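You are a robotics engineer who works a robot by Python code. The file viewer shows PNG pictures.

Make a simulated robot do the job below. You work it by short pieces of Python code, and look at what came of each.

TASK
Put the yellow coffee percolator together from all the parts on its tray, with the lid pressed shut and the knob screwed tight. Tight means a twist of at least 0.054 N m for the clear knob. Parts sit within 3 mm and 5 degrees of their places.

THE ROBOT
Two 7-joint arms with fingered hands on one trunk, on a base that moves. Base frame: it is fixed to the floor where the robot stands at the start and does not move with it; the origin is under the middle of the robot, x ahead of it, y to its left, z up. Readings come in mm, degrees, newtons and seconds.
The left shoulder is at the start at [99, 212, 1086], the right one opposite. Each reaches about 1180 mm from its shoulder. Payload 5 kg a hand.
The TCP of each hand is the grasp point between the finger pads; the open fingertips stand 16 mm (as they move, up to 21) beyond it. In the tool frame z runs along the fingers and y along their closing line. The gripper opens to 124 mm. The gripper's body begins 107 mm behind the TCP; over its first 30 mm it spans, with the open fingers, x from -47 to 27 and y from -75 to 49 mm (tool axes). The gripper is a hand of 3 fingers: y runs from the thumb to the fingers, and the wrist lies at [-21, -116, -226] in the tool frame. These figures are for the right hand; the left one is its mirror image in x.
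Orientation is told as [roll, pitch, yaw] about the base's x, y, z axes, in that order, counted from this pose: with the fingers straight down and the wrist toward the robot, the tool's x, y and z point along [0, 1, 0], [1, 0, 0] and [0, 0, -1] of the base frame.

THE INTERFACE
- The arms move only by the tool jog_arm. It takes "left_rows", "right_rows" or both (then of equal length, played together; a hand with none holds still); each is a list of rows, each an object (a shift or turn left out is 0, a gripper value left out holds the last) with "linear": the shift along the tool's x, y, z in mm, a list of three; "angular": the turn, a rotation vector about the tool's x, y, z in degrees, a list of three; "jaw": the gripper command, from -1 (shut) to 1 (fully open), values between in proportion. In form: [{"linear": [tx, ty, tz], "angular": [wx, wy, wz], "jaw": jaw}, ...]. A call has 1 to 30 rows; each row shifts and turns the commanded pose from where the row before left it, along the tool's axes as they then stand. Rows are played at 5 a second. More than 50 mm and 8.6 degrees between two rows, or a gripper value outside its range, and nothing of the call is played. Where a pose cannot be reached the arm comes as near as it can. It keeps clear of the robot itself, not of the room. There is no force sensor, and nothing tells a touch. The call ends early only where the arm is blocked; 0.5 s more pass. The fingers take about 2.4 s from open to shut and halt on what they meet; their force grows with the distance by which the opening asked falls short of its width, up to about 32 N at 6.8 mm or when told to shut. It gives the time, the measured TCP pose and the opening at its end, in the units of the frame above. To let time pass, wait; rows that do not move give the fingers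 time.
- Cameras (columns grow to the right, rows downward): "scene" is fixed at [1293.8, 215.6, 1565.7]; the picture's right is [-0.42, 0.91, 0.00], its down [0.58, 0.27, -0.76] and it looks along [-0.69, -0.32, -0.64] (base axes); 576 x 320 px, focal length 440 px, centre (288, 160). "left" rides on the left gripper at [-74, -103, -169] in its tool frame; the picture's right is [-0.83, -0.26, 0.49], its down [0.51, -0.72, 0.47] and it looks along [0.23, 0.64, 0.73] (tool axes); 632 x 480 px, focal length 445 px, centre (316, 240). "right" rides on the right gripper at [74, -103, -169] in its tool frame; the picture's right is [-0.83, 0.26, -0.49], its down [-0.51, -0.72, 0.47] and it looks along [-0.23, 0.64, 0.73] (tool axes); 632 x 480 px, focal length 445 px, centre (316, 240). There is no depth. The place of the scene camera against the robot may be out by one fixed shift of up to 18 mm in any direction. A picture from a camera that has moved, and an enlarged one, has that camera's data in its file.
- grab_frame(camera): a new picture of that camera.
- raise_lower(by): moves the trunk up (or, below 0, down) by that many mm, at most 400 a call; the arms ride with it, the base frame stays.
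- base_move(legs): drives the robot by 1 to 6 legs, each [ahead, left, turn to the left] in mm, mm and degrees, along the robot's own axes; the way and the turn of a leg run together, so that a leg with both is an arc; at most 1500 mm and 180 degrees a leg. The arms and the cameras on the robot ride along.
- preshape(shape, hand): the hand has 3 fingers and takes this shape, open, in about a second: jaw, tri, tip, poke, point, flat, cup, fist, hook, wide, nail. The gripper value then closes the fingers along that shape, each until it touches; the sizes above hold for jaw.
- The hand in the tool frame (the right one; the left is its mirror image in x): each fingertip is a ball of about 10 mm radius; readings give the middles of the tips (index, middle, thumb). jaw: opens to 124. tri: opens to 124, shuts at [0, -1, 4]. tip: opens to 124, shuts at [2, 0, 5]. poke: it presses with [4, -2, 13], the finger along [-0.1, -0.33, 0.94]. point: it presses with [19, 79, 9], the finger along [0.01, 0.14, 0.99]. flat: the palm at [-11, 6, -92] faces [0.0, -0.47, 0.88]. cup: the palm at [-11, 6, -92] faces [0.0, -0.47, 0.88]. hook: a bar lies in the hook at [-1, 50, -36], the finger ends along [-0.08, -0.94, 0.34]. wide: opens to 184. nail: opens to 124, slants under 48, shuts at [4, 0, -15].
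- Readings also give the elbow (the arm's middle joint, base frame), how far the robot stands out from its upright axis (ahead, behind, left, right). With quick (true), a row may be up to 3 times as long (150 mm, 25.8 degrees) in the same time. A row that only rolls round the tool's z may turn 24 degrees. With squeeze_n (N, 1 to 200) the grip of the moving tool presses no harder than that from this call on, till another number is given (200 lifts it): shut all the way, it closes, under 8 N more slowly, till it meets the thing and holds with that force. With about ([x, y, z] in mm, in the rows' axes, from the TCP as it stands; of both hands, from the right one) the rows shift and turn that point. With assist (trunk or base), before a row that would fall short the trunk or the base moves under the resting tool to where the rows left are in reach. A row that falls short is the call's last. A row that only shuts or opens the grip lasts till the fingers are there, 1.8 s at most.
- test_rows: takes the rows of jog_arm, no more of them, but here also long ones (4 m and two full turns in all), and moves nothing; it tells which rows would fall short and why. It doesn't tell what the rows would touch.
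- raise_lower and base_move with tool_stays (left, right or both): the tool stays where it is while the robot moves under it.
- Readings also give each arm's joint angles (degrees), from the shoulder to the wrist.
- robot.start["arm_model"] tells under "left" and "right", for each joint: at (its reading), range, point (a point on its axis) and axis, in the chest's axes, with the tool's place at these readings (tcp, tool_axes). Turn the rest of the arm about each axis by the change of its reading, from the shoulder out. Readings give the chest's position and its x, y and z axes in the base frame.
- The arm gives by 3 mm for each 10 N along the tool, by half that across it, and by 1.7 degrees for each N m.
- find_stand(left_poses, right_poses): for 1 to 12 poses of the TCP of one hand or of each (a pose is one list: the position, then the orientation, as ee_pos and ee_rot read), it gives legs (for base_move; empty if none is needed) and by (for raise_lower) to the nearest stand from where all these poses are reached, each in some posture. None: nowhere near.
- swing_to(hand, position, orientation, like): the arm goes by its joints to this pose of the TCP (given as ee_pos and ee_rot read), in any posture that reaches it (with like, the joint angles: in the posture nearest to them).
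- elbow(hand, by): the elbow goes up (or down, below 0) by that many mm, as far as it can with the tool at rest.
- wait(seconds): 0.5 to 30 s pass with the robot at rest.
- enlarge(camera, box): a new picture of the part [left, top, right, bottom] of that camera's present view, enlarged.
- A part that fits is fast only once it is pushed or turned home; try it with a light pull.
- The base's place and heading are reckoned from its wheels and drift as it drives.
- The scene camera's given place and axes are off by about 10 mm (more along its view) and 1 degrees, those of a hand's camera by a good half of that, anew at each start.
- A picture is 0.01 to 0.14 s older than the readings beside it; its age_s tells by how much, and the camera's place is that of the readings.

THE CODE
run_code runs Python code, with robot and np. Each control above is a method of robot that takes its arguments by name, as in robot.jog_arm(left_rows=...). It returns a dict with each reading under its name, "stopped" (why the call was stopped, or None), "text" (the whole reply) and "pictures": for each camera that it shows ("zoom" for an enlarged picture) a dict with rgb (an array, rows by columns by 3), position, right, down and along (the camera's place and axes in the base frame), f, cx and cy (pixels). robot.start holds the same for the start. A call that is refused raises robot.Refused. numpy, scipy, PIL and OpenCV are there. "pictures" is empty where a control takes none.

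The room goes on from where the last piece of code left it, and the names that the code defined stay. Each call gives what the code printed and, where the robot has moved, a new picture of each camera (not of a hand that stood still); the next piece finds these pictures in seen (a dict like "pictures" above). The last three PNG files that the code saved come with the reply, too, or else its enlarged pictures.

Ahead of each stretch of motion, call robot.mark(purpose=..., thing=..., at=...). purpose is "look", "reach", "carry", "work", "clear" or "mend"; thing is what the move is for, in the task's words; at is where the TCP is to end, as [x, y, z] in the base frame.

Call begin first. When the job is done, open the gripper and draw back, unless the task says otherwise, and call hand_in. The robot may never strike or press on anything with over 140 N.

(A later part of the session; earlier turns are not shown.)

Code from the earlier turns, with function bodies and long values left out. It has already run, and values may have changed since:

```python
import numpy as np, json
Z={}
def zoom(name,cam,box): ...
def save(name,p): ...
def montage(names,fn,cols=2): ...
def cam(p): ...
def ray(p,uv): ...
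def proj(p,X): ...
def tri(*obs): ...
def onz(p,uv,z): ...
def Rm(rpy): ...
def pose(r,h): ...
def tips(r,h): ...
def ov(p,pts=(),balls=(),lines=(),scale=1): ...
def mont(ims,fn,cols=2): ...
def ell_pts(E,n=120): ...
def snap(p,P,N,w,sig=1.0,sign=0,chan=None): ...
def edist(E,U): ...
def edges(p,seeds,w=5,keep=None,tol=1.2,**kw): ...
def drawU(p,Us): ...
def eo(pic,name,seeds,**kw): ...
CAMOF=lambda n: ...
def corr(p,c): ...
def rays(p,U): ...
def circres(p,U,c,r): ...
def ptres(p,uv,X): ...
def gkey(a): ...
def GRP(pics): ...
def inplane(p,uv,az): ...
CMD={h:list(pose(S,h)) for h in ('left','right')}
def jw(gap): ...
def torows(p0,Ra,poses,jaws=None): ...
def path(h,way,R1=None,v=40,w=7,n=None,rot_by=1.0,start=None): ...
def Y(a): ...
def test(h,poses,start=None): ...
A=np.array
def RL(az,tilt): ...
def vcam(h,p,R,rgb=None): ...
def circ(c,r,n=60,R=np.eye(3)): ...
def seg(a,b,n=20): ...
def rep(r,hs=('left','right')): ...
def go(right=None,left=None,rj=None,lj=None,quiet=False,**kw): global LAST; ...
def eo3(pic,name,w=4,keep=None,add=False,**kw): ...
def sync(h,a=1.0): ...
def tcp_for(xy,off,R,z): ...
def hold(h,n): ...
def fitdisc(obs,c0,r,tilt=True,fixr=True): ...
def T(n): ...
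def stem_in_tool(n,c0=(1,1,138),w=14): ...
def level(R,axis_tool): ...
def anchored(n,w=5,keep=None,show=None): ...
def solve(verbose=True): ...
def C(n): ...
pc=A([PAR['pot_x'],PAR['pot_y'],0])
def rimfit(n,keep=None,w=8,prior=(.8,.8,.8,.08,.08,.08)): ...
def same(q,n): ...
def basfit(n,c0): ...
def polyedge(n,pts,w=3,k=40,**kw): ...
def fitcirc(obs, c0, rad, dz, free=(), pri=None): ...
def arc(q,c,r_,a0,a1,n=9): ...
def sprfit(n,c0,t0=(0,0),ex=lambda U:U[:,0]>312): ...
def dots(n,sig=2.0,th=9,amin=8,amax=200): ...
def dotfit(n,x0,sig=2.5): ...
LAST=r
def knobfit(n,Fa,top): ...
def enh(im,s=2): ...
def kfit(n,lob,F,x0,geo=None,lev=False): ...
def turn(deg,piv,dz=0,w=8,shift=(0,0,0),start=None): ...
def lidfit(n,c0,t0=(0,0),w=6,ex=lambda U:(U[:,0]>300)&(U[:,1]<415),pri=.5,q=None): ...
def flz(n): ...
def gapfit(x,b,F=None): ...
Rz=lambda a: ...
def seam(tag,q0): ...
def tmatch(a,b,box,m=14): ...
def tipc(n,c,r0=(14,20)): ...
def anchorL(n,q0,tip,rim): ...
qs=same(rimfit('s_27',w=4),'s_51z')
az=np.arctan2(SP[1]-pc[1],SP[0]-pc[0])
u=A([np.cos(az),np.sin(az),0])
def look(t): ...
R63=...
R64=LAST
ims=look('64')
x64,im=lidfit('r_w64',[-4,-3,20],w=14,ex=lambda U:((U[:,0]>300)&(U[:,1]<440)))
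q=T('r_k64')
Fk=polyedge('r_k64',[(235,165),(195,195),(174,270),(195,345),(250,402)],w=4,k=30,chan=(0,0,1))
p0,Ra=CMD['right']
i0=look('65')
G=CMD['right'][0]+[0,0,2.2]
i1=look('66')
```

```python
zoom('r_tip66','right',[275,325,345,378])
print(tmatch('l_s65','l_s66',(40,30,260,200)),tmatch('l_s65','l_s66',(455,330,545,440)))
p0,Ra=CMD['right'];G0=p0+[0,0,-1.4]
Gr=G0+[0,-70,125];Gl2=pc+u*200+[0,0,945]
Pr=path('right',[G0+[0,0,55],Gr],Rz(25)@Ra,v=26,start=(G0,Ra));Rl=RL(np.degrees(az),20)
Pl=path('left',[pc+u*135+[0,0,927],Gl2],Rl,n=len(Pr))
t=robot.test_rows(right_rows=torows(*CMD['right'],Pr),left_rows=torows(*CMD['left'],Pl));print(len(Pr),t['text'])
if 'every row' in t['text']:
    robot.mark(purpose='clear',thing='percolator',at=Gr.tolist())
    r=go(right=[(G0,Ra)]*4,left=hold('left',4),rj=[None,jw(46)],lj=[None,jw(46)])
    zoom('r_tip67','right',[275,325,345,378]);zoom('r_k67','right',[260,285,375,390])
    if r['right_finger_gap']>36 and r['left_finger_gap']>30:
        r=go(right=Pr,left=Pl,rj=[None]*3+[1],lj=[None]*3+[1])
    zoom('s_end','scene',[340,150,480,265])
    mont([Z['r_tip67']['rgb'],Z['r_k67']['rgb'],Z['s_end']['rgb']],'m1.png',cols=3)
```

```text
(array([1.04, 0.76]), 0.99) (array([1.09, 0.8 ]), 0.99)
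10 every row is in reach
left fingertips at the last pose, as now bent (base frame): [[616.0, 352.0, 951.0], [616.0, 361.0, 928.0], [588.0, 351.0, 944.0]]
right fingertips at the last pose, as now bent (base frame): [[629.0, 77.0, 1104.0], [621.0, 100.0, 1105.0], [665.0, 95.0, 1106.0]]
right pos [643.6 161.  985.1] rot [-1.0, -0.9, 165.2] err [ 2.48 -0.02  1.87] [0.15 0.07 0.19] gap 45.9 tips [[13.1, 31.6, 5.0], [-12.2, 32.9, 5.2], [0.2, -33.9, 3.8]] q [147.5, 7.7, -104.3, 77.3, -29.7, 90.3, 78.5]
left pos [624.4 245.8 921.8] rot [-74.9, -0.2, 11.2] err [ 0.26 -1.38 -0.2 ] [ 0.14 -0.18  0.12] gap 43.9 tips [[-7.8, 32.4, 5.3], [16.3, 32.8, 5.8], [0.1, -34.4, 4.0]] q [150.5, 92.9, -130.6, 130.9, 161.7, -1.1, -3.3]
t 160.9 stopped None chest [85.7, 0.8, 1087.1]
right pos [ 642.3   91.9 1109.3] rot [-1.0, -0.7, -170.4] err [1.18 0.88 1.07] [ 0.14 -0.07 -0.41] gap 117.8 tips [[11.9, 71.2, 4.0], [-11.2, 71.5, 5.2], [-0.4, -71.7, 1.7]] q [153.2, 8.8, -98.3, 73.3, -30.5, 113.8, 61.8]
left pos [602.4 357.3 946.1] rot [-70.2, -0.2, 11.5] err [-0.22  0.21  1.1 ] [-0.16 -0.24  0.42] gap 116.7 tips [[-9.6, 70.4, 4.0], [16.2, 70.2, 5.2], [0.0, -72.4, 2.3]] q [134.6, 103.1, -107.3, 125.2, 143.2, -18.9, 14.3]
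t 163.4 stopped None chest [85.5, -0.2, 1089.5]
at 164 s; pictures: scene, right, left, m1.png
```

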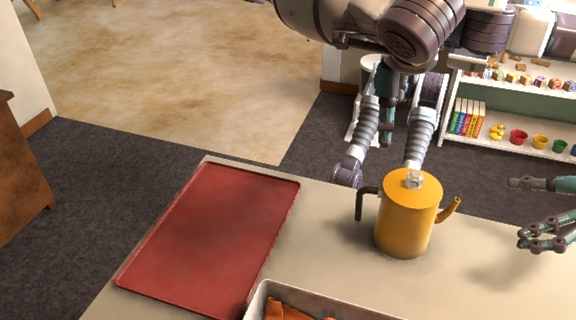

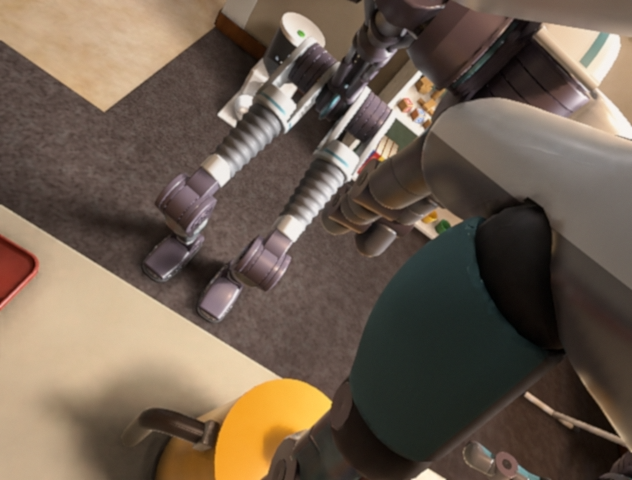

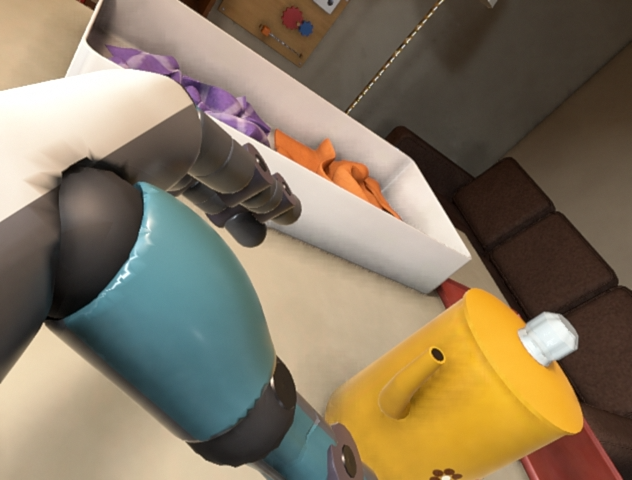

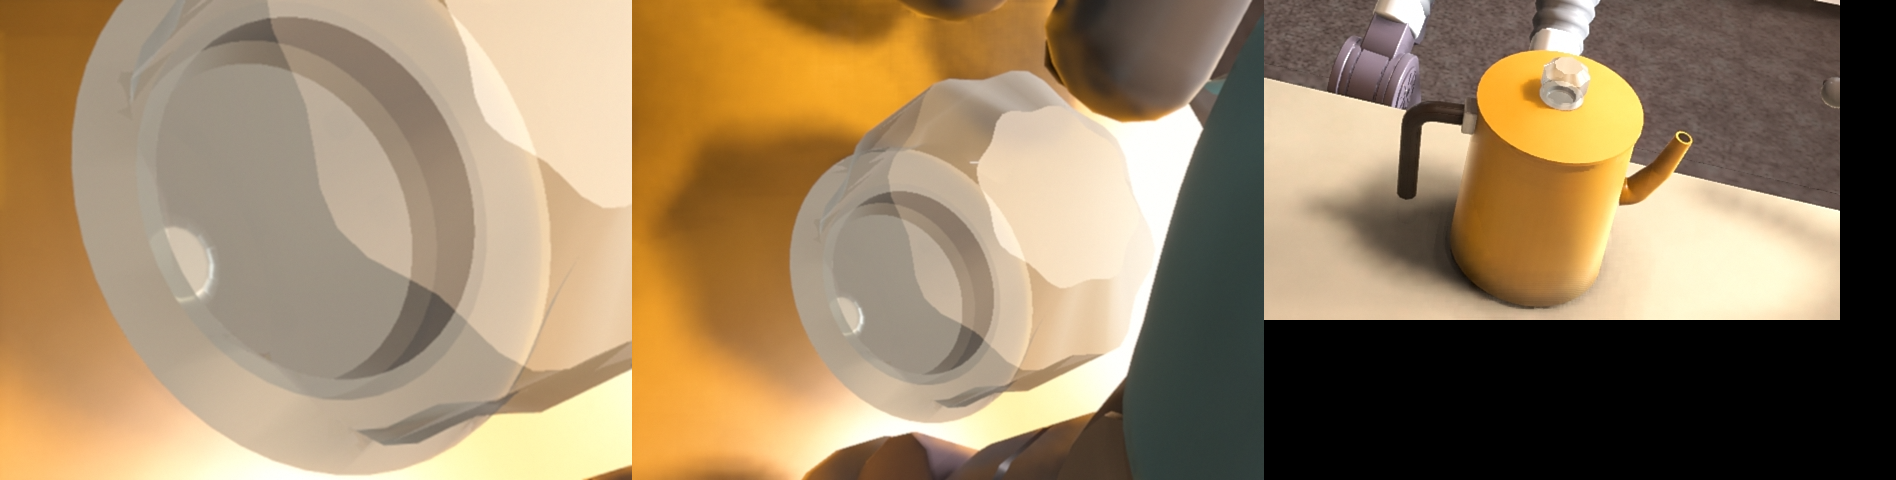

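```python
q=T('r_tip67')
F=np.r_[polyedge('r_tip67',[(92,40),(72,160),(95,290),(160,395),(260,460),(360,474),(440,450)],w=4,k=40,chan=(0,0,1)),polyedge('r_tip67',[(470,65),(520,140),(549,240),(545,310)],w=4,k=15)]
xf,e=fitcirc([(q,F,'f')],[-1,0,20],dict(f=15.14),dict(f=0),pri=1.0);print('flange',xf,e)
for uv in ((183,265),):
    X=onz(q,uv,xf[2]+13.3);Rr=pose(R64,'right')[1];ax=Rr.T@A([0,0,-1.]);print('stem tip off the lid axis (base axes)',Rr@(X-xf[:3]-ax*13.3))
zoom('l_end','left',[410,275,610,450]);zoom('l_endk','left',[500,295,606,375]);zoom('s_end2','scene',[340,160,480,265]);Z['s_e']=robot.grab_frame(camera='scene')['pictures']['scene']
print('pot foot',tmatch('s_pot','s_end2',(170,220,345,304)),'tray corners',tmatch('s_0','s_e',(280,172,310,190),m=6),tmatch('s_0','s_e',(106,272,130,296),m=6),'bin',tmatch('s_0','s_e',(256,274,330,308),m=6))
mont([Z[k]['rgb'] for k in ('l_end','l_endk','s_end2')],'m1.png',cols=3)
```

```text
flange [-1.07  0.34 21.52  0.1  -0.  ] 0.06
stem tip off the lid axis (base axes) [ 0.17 -1.25 -0.03]
pot foot (array([1.93, 0.82]), 1.0) tray corners (array([ 0.44, -0.2 ]), 0.96) (array([ 0.32, -0.38]), 0.89) bin (array([-0.06, -0.1 ]), 0.98)
at 166 s; pictures: m1.png
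```

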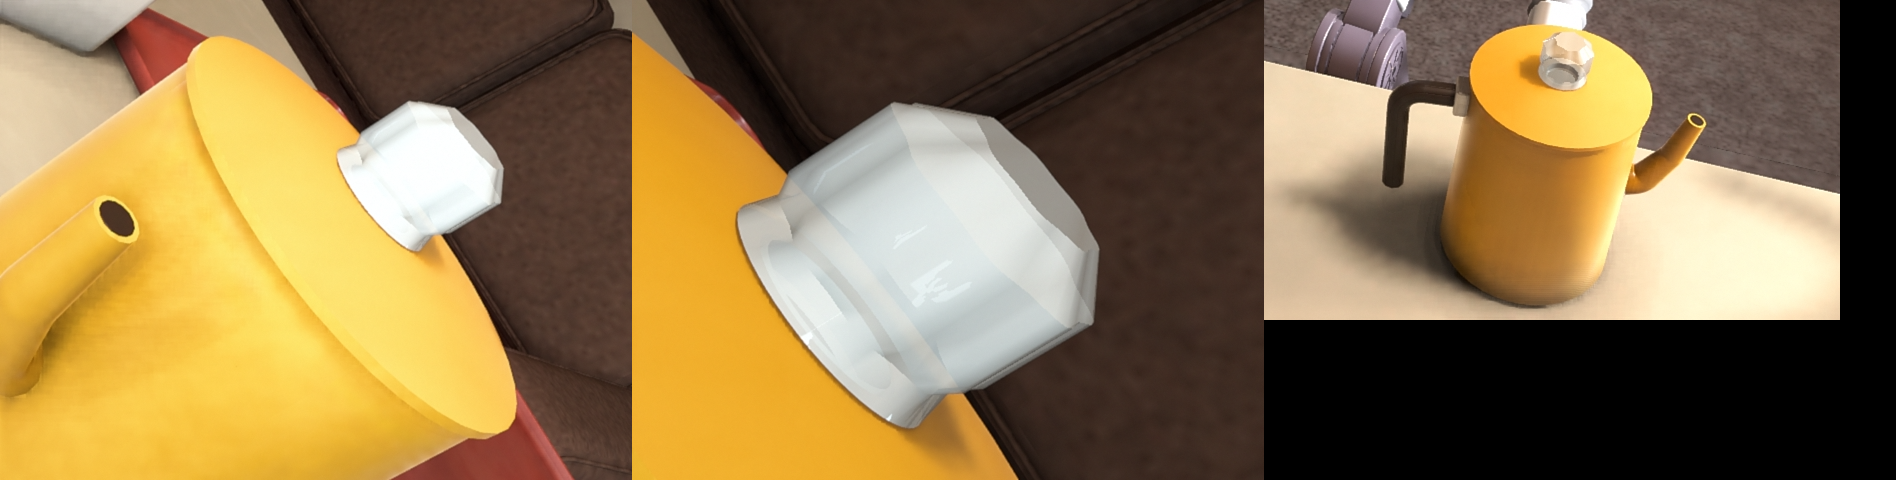

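Request:
hand_in()

```text
Handed in.
```

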